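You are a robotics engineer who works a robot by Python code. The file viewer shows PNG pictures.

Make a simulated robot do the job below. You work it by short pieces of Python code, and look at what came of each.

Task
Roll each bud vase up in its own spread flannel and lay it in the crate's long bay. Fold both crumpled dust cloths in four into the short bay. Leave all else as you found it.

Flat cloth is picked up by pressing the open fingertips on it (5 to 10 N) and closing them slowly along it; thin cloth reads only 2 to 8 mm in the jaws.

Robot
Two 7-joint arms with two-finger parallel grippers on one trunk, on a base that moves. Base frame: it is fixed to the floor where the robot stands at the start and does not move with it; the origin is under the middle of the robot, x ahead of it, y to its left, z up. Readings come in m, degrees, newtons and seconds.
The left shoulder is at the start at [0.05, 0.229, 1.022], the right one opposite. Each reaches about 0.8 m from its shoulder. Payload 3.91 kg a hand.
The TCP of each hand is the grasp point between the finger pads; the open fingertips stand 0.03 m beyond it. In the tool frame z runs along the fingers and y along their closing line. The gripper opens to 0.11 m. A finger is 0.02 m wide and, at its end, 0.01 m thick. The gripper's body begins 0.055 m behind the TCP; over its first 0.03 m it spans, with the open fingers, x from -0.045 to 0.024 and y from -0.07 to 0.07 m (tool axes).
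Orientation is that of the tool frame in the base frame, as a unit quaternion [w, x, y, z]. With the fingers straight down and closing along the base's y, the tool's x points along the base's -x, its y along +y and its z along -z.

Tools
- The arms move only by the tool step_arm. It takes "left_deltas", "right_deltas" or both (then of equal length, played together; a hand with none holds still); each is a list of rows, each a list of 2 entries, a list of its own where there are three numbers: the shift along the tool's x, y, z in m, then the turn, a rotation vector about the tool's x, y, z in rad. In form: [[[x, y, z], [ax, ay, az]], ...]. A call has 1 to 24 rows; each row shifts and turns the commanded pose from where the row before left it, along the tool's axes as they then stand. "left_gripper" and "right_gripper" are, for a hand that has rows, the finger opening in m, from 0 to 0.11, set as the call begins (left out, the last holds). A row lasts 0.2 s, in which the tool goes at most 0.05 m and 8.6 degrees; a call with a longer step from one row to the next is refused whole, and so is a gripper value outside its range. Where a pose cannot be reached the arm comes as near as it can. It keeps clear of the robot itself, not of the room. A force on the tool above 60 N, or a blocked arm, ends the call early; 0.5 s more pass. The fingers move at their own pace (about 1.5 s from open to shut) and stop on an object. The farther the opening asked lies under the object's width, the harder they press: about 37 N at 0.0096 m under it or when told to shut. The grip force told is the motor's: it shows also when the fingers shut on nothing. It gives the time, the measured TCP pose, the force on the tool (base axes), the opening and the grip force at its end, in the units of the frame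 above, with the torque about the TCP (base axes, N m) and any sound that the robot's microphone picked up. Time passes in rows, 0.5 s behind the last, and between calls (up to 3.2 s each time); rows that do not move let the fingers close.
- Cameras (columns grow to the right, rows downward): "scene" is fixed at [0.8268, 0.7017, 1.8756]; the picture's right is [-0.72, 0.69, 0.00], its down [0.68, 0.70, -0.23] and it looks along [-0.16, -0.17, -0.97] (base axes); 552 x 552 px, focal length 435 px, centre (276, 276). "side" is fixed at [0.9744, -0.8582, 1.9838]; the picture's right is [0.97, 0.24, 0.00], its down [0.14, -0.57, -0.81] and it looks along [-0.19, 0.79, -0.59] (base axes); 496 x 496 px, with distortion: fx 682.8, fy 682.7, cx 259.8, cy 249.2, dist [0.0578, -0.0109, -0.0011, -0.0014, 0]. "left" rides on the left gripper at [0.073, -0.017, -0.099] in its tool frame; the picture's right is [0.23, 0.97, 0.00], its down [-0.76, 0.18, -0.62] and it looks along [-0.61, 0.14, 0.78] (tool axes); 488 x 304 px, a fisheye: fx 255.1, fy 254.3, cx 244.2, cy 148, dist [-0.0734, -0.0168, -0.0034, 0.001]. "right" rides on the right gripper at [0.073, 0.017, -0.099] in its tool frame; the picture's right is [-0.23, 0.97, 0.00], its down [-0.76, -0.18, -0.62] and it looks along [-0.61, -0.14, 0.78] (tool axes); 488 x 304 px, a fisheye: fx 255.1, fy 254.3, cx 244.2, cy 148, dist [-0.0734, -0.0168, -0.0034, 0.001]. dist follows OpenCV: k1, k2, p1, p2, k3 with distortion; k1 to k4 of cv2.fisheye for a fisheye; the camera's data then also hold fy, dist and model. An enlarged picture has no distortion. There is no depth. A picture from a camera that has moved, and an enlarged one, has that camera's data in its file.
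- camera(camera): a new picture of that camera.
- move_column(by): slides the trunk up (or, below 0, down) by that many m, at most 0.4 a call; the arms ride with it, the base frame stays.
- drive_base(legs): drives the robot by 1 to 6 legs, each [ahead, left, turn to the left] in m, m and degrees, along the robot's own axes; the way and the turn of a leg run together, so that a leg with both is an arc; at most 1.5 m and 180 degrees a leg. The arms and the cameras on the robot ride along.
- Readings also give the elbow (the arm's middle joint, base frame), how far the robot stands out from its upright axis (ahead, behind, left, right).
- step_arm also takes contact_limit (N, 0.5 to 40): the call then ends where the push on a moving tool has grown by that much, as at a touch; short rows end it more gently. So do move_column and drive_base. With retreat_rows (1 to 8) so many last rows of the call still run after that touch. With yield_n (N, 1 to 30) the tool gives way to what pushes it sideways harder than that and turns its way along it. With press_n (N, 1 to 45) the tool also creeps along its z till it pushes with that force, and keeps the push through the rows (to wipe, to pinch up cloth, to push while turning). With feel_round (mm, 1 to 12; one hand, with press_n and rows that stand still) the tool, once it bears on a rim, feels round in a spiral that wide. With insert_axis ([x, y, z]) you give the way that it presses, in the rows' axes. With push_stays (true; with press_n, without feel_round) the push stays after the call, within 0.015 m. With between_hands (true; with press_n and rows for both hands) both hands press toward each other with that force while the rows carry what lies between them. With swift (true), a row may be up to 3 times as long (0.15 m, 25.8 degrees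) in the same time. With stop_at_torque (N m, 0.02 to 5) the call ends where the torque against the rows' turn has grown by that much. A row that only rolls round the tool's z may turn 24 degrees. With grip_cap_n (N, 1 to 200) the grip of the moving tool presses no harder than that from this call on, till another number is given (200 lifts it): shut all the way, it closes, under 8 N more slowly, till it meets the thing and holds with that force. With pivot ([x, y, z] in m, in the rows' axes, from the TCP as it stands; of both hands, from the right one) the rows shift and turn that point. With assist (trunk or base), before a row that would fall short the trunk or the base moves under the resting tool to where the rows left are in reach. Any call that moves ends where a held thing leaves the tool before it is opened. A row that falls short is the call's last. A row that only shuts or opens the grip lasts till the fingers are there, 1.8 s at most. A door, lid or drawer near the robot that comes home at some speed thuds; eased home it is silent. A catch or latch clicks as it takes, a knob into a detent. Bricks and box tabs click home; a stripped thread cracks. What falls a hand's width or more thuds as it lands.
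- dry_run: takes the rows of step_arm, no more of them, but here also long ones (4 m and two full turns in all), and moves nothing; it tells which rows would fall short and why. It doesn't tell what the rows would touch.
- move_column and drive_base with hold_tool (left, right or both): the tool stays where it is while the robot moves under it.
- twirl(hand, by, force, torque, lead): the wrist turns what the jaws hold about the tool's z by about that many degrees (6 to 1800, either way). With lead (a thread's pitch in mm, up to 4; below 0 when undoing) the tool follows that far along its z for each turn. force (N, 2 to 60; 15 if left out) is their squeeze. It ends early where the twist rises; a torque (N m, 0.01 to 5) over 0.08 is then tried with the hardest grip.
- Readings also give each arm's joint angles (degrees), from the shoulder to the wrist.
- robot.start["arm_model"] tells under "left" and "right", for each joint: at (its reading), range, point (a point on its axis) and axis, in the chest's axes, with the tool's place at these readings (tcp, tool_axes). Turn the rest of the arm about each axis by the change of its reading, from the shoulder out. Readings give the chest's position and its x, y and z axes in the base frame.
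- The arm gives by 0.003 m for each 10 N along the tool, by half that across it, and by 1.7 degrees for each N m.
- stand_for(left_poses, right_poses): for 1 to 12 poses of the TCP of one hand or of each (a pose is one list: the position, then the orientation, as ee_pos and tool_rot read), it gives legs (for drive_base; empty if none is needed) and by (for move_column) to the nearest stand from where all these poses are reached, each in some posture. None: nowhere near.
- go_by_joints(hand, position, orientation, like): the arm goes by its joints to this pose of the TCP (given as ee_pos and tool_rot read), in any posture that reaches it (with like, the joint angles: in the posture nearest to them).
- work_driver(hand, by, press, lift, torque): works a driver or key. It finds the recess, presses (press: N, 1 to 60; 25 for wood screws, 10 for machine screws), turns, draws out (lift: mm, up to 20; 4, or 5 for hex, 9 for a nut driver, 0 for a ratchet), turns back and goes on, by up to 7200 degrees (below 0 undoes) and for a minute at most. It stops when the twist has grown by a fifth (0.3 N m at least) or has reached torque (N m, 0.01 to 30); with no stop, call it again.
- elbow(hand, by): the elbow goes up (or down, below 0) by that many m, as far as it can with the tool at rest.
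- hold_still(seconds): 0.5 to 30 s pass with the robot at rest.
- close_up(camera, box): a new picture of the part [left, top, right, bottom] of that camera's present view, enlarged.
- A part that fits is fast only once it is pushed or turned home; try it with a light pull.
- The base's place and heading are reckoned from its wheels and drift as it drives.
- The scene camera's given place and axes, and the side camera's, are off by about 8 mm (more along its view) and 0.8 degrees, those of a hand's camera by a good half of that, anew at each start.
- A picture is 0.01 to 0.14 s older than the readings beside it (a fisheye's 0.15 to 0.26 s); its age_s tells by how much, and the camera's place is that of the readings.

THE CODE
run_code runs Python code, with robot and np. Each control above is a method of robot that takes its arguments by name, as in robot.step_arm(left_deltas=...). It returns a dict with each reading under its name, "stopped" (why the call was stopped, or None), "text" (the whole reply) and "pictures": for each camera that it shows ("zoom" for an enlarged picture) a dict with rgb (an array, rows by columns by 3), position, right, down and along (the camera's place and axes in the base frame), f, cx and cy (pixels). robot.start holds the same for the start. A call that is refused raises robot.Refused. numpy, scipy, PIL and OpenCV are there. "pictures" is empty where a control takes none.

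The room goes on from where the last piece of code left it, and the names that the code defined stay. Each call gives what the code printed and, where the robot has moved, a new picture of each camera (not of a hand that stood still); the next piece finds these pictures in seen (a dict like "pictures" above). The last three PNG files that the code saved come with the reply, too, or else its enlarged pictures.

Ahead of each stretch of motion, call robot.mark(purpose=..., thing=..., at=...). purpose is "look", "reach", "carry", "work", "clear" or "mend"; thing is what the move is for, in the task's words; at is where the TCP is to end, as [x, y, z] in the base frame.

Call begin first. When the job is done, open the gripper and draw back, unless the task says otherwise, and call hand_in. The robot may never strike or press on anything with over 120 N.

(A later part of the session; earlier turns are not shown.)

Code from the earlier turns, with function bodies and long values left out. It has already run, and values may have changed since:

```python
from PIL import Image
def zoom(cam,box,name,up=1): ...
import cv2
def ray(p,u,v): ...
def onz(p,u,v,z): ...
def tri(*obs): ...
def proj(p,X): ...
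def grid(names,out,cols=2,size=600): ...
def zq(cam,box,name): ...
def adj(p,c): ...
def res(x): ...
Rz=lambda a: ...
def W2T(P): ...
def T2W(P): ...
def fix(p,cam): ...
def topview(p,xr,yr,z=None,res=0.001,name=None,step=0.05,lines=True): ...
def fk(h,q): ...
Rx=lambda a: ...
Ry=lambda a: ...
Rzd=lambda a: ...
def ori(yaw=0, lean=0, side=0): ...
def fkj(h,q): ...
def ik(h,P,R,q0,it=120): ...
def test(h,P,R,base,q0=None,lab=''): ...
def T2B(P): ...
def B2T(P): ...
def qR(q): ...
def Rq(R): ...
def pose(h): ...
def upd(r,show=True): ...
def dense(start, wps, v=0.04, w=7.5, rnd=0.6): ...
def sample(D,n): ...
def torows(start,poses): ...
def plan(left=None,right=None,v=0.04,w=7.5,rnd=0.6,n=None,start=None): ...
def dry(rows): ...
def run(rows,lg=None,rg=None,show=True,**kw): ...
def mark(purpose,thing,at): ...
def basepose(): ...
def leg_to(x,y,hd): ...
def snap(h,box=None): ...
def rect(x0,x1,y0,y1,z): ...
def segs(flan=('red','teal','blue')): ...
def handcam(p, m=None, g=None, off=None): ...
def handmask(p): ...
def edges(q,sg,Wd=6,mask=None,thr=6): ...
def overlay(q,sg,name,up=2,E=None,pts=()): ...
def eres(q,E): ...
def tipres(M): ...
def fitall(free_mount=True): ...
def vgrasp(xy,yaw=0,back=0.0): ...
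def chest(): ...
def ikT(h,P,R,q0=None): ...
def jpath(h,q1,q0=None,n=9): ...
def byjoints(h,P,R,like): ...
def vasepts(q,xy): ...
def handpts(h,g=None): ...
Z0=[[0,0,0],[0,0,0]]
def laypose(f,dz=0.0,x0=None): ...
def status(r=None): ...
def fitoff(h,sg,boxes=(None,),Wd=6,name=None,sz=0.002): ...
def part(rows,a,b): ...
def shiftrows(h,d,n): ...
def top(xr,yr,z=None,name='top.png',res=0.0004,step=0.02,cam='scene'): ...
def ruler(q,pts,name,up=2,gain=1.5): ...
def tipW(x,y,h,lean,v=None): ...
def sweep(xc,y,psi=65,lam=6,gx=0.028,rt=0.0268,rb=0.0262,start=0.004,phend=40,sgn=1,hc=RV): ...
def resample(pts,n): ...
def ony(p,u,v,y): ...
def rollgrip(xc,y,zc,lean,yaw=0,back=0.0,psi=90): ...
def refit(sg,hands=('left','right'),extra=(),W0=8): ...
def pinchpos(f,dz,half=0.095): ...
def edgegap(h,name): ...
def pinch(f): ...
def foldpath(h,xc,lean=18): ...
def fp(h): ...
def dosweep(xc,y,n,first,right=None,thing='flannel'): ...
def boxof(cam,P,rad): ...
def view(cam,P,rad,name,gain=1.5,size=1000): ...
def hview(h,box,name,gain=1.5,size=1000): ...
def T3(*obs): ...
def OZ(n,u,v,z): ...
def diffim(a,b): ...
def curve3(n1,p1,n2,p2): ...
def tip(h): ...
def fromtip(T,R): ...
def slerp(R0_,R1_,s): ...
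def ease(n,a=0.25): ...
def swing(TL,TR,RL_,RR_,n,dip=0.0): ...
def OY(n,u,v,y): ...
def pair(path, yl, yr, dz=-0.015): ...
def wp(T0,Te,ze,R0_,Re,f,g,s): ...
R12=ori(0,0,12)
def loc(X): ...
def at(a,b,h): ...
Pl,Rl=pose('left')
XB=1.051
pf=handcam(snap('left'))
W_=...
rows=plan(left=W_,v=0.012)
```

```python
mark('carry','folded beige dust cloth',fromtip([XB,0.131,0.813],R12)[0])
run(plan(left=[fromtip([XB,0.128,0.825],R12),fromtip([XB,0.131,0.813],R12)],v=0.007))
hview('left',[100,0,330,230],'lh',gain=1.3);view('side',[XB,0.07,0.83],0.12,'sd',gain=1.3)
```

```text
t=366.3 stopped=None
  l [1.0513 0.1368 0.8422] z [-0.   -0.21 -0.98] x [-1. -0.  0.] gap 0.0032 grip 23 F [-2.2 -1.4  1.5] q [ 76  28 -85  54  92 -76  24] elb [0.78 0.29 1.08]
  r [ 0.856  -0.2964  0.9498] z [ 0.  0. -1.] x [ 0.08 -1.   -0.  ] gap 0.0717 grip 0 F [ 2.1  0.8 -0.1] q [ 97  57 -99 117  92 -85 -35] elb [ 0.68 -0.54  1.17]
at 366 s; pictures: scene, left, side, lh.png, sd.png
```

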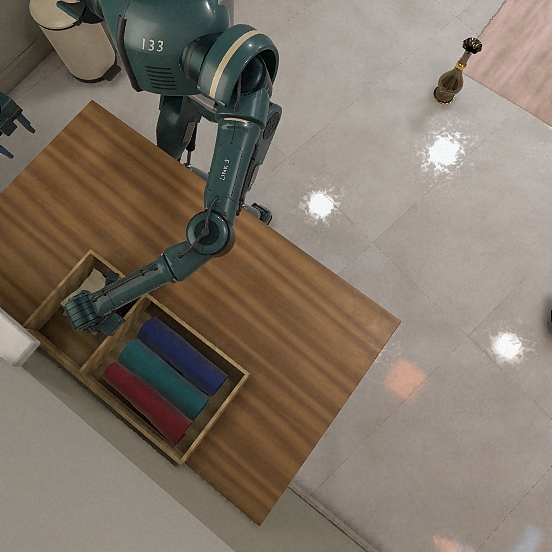

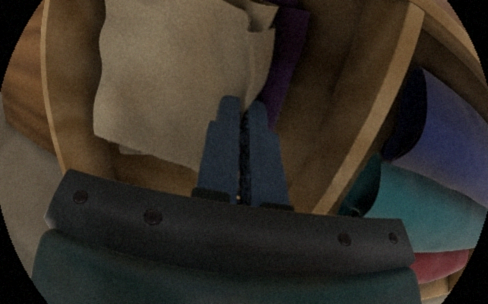

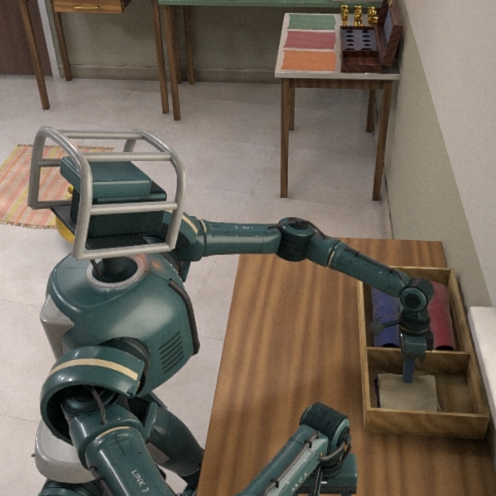

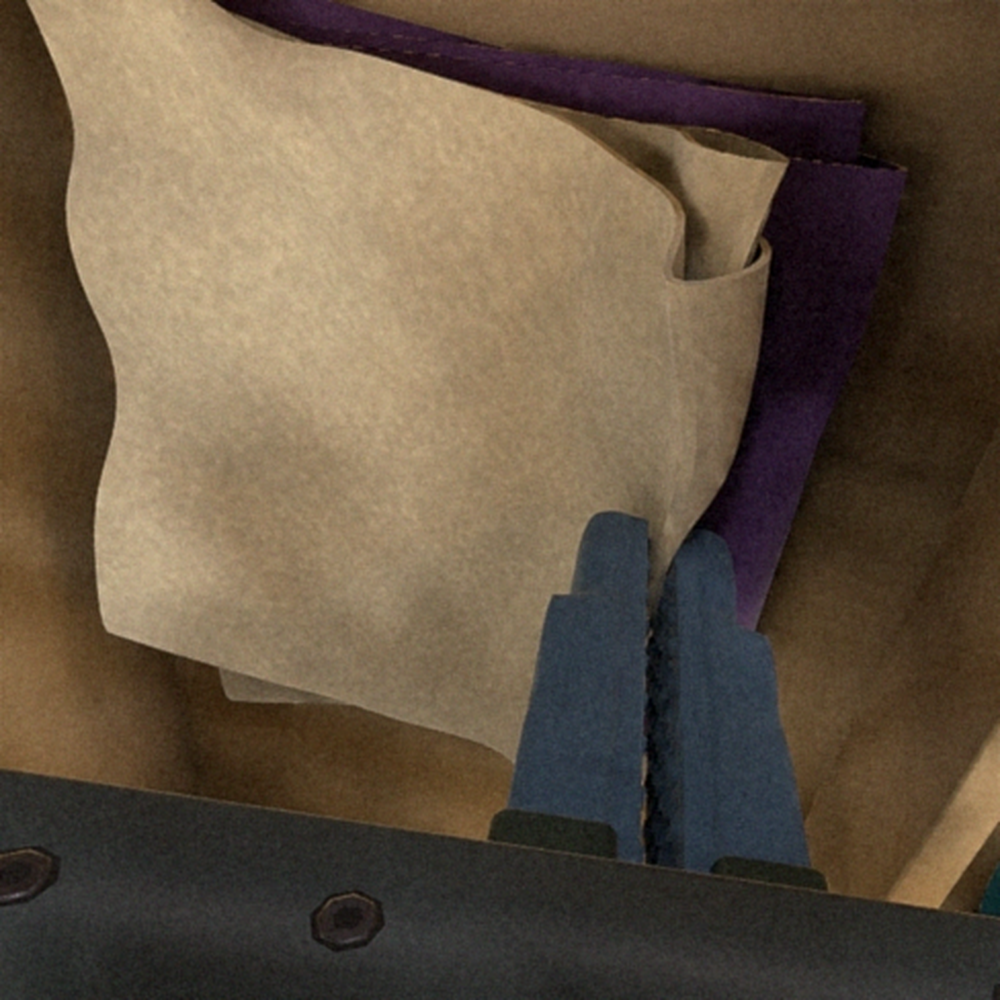

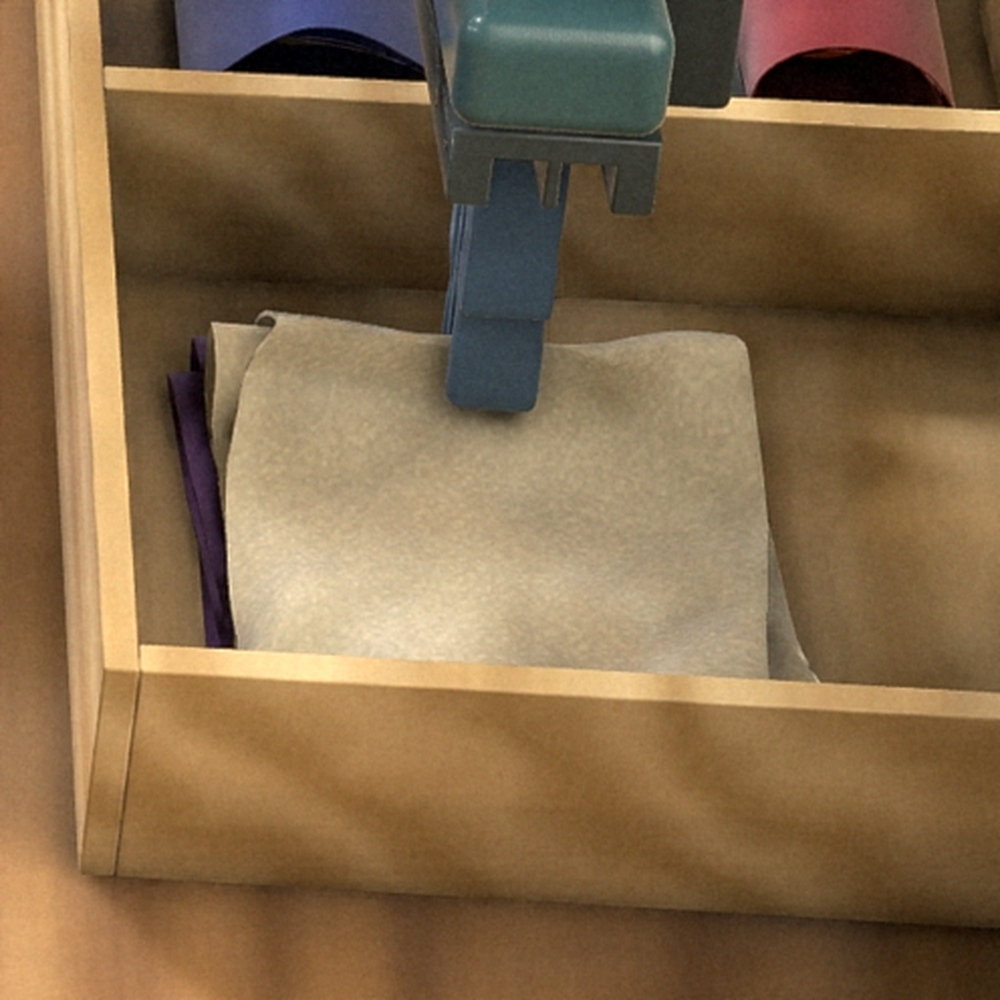

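```python
mark('clear','folded beige dust cloth',fromtip([XB-0.02,0.15,0.90],R12)[0])
rows={'left':[Z0]*2}
rows['left']+=plan(left=[fromtip([XB,0.138,0.826],ori(0,0,10))+(0.007,),fromtip([XB,0.147,0.846],ori(0,0,8))+(0.012,),fromtip([XB-0.015,0.152,0.90],ori(0,0,8))+(0.025,)],v=0.01)['left']
run(rows,lg=0.018)
view('side',[XB,0.07,0.83],0.12,'sd',gain=1.3);p=hview('left',[100,0,330,230],'lh',gain=1.3)
topview(p,(0.95,1.15),(-0.02,0.19),0.81,0.00022,'a.png',0.02)
```

```text
t=369.0 stopped=None
  l [1.0353 0.1559 0.9297] z [-0.   -0.14 -0.99] x [-1. -0.  0.] gap 0.0182 grip 0 F [-2.  -1.5  1.5] q [ 84  35 -85  66  92 -86  31] elb [0.77 0.33 1.12]
  r [ 0.856  -0.2964  0.9497] z [ 0.  0. -1.] x [ 0.08 -1.   -0.  ] gap 0.0717 grip 0 F [ 1.9  0.8 -0.3] q [ 97  57 -99 117  92 -85 -35] elb [ 0.68 -0.54  1.17]
at 369 s; pictures: scene, left, side, sd.png, lh.png, a.png
```

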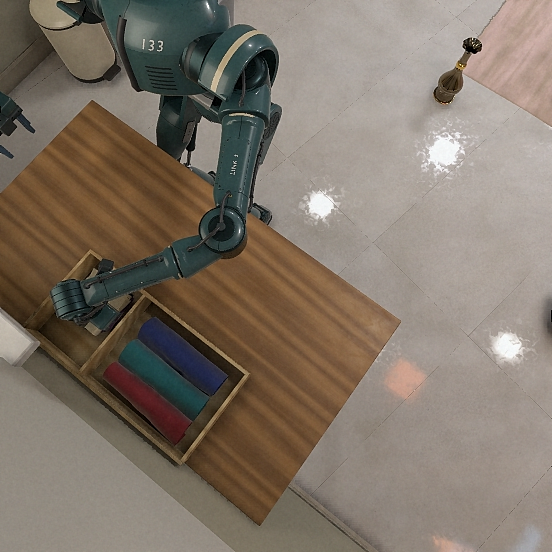

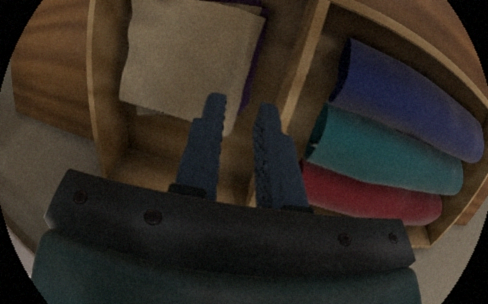

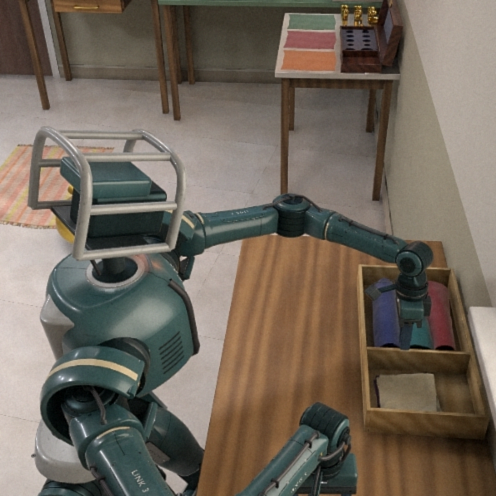

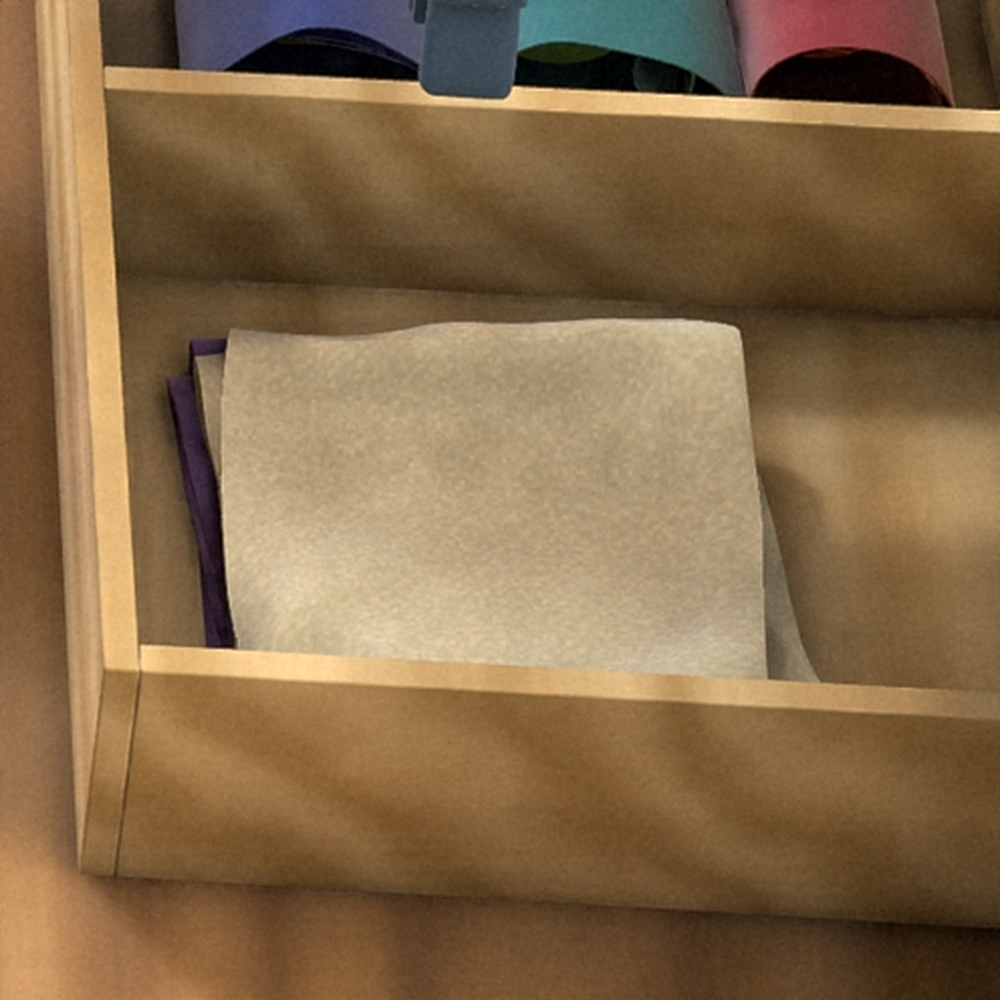

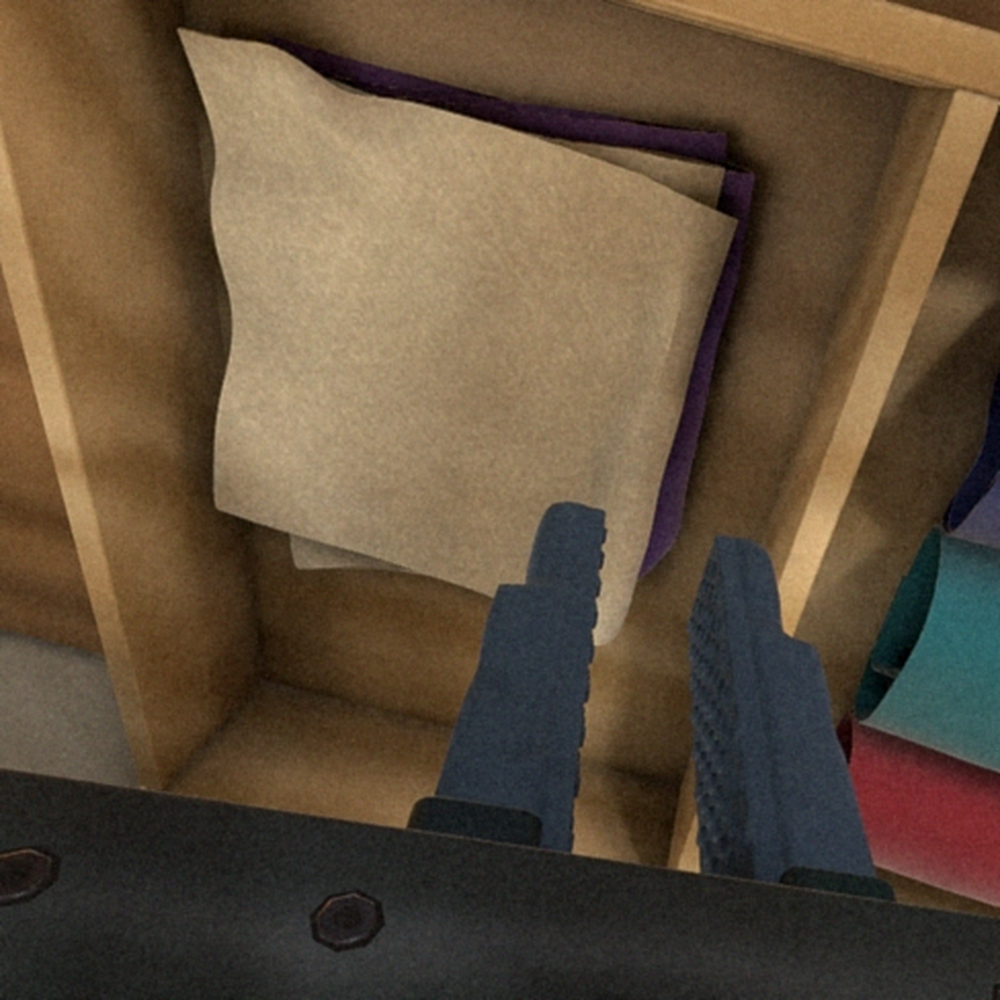

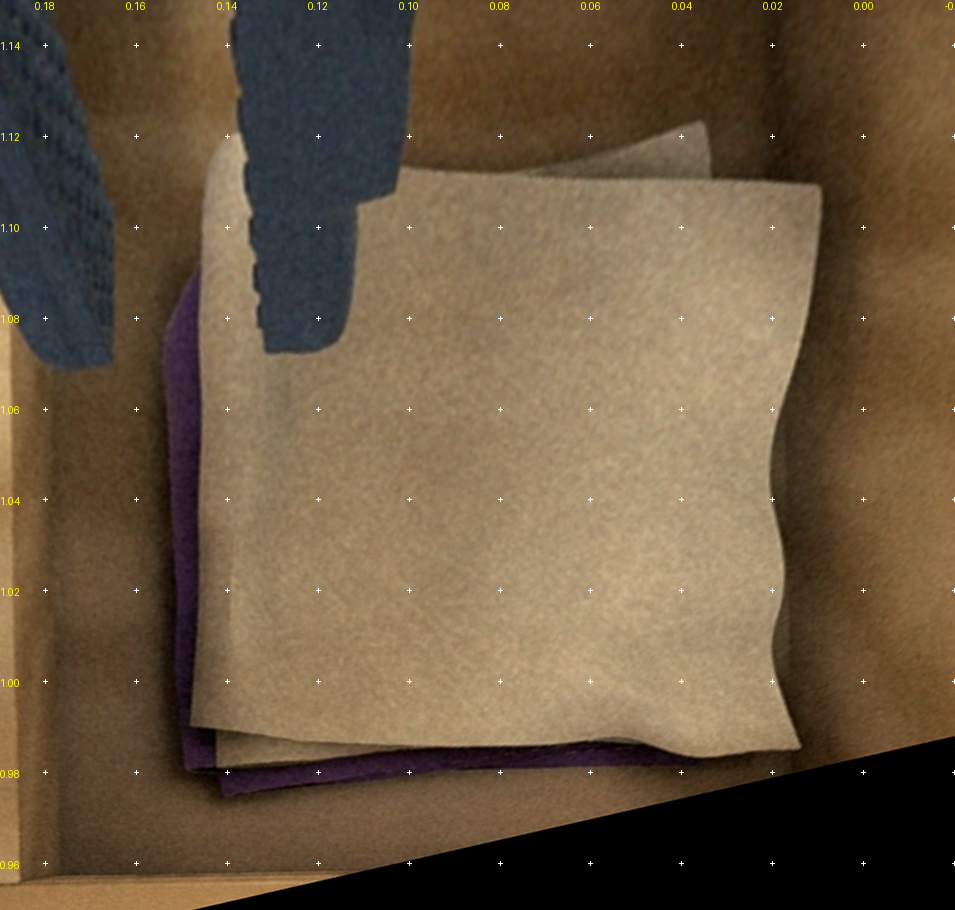

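```python
Pe=np.array([0.84,0.27,0.98])
mark('clear','crate',Pe)
rows=plan(left=[(np.array([0.99,0.18,0.965]),ori(0,0,6)),(Pe,ori(0,5,5))],v=0.04)
r=dry(rows)
if 'every row' in r['text']: run(rows,lg=0.072)
top((0.92,1.24),(-0.05,0.54),0.815,'a.png',res=0.0005,step=0.02)
view('side',[1.08,0.22,0.82],0.2,'sd',gain=1.3);view('scene',[1.05,0.08,0.81],0.1,'sc',gain=1.4)
```

```text
rows 8
every row is in reach
t=371.0 stopped=None
  l [0.8405 0.2697 0.9798] z [ 0.09 -0.08 -0.99] x [-1.    0.01 -0.1 ] gap 0.0717 grip 0 F [-2.1 -1.4  1.4] q [ 87  79 -82 119  92 -87  39] elb [0.58 0.47 1.14]
  r [ 0.856  -0.2965  0.9498] z [ 0.  0. -1.] x [ 0.08 -1.   -0.  ] gap 0.0717 grip 0 F [ 1.8  0.9 -0.2] q [ 97  57 -99 117  92 -85 -35] elb [ 0.68 -0.54  1.16]
at 371 s; pictures: scene, left, side, a.png, sd.png, sc.png
```

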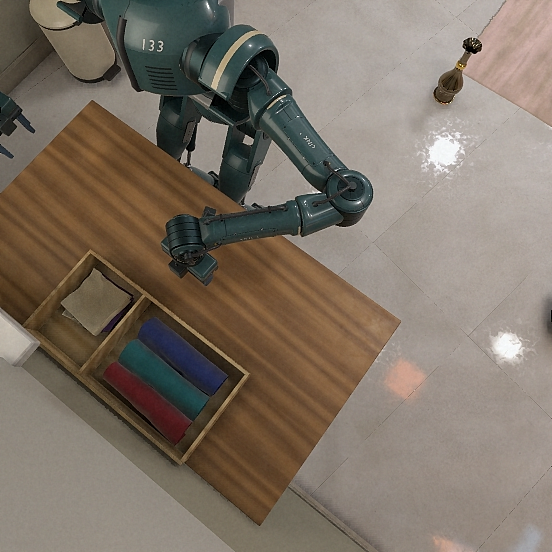

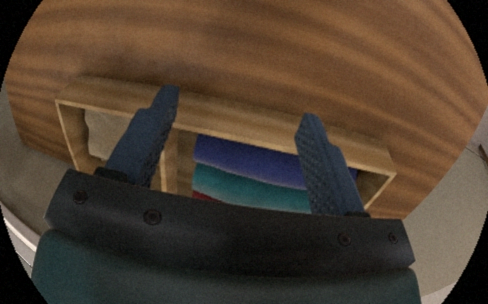

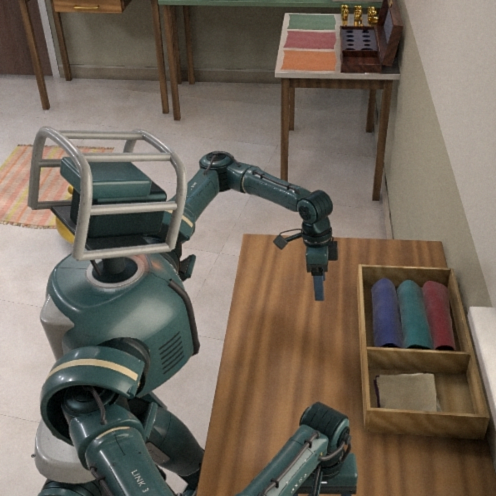

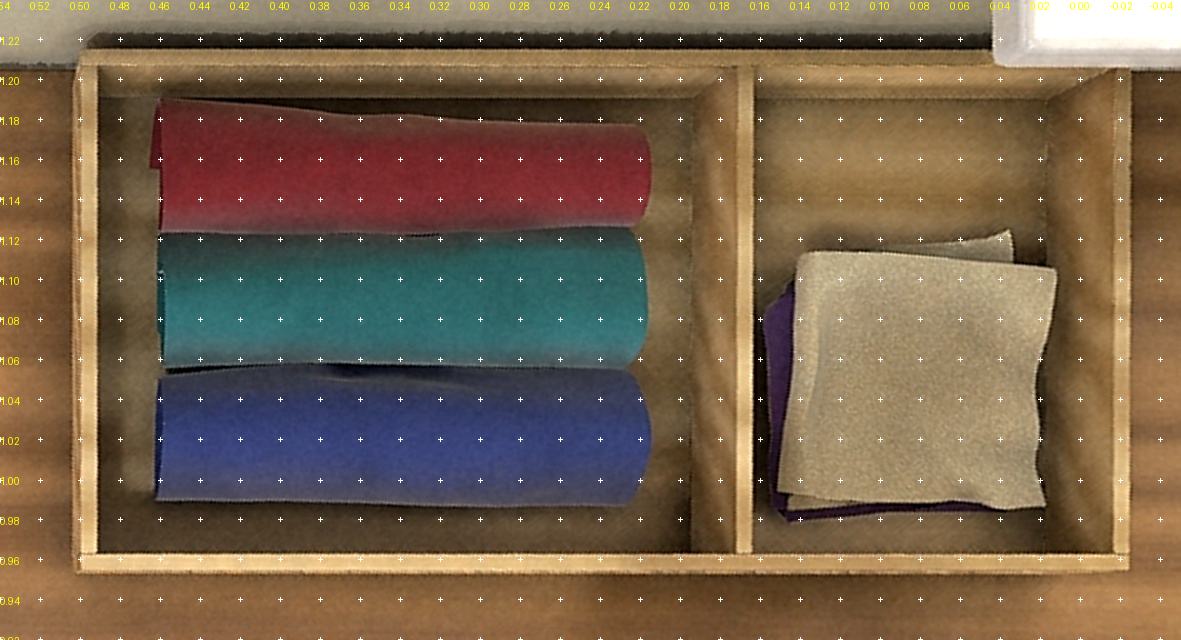

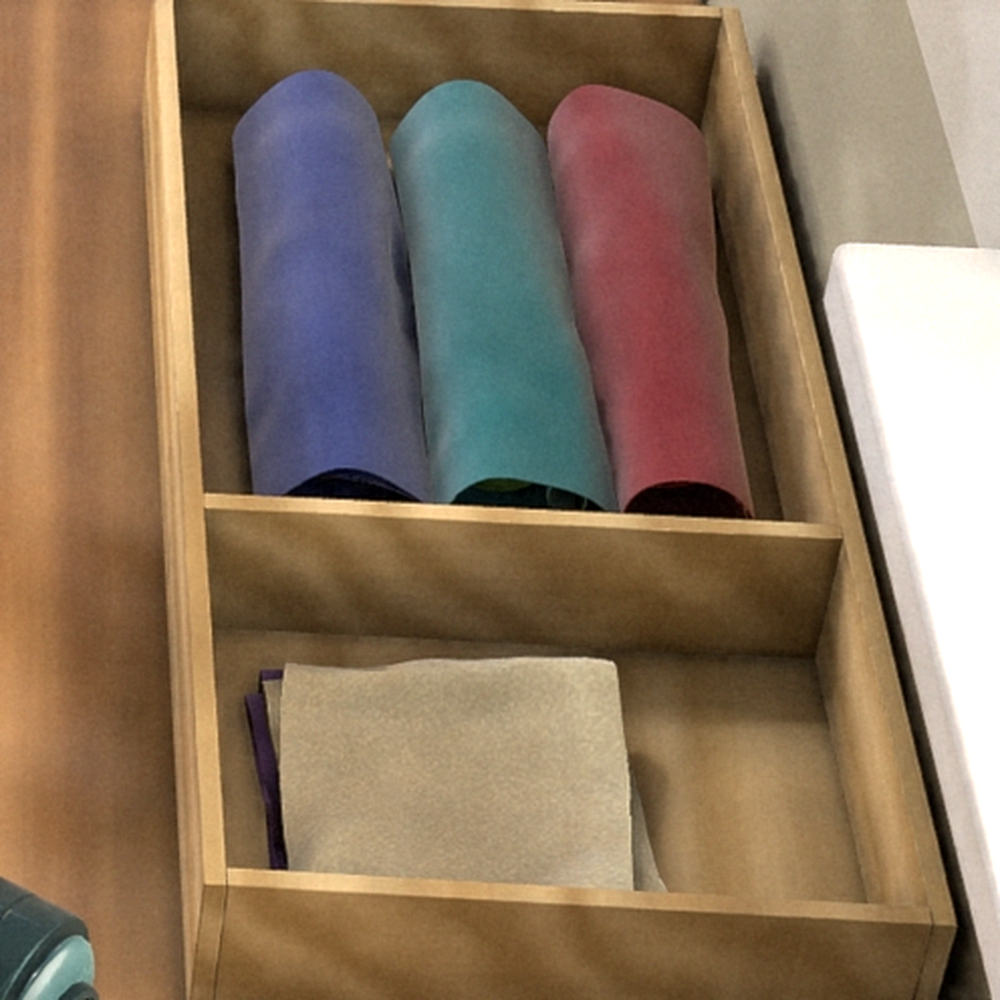

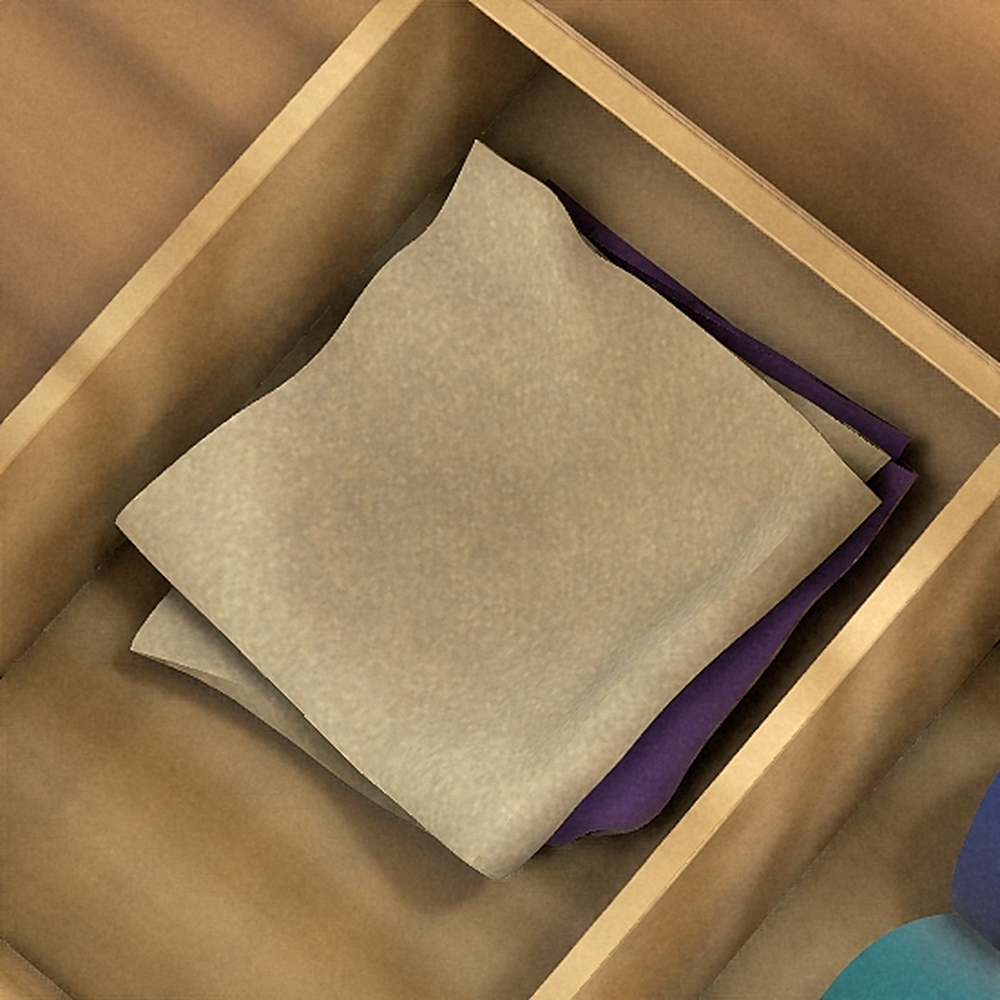

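```python
for nm,a,b in (('near right',(477,140),(178,28)),('far right',(115,522),(217,510)),('lower far right',(131,650),(298,569)),('fold near',(881,502),(738,220)),('purple fold near',(917,476),(753,175))):
    print(nm,end=' ');T3(('sc',)+a,('lh',)+b)
ims=[]
for cam in('scene','side'):
    a=robot.start['pictures'][cam]['rgb'];b=robot.camera(camera=cam)['pictures'][cam]['rgb']
    ims.append(np.hstack([cv2.resize(a,(600,600)),cv2.resize(b,(600,600))]))
Image.fromarray(np.vstack(ims)).save('cmp.png')
```

```text
near right [0.9865 0.0143 0.8097] [0.0011, 0.0011]
far right [1.1055 0.0134 0.8161] [0.0005, 0.0005]
lower far right [1.1269 0.0326 0.8058] [0.0009, 0.0009]
fold near [0.9934 0.1476 0.8037] [0.0022, 0.0022]
purple fold near [0.9839 0.1484 0.7997] [0.0021, 0.0021]
at 371 s; pictures: cmp.png
```

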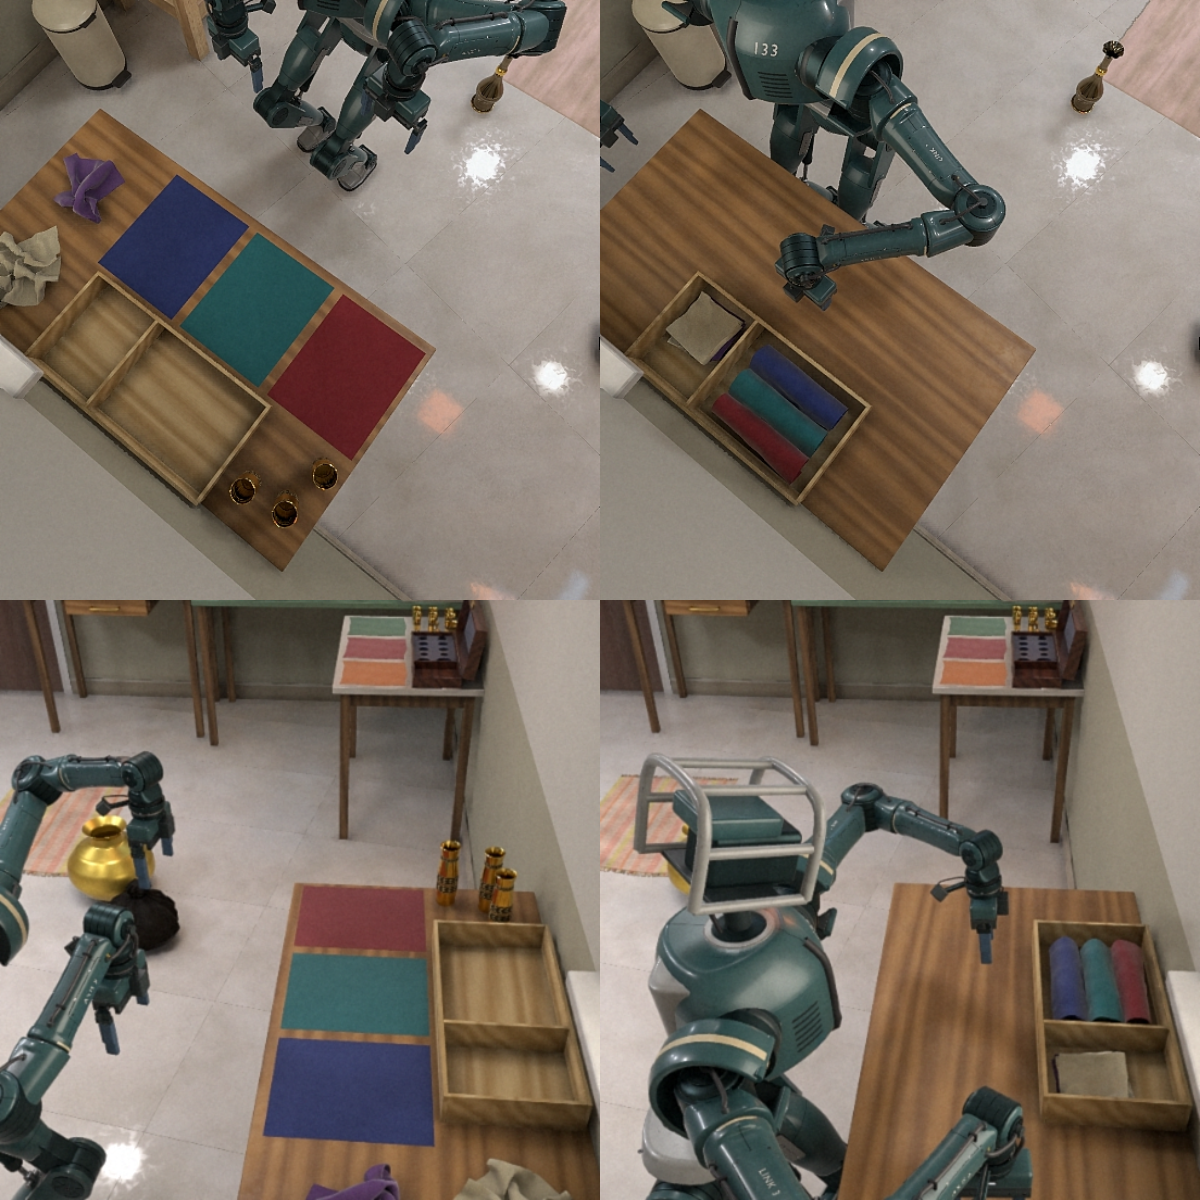

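Request:
hand_in()

```text
Handed in.
```

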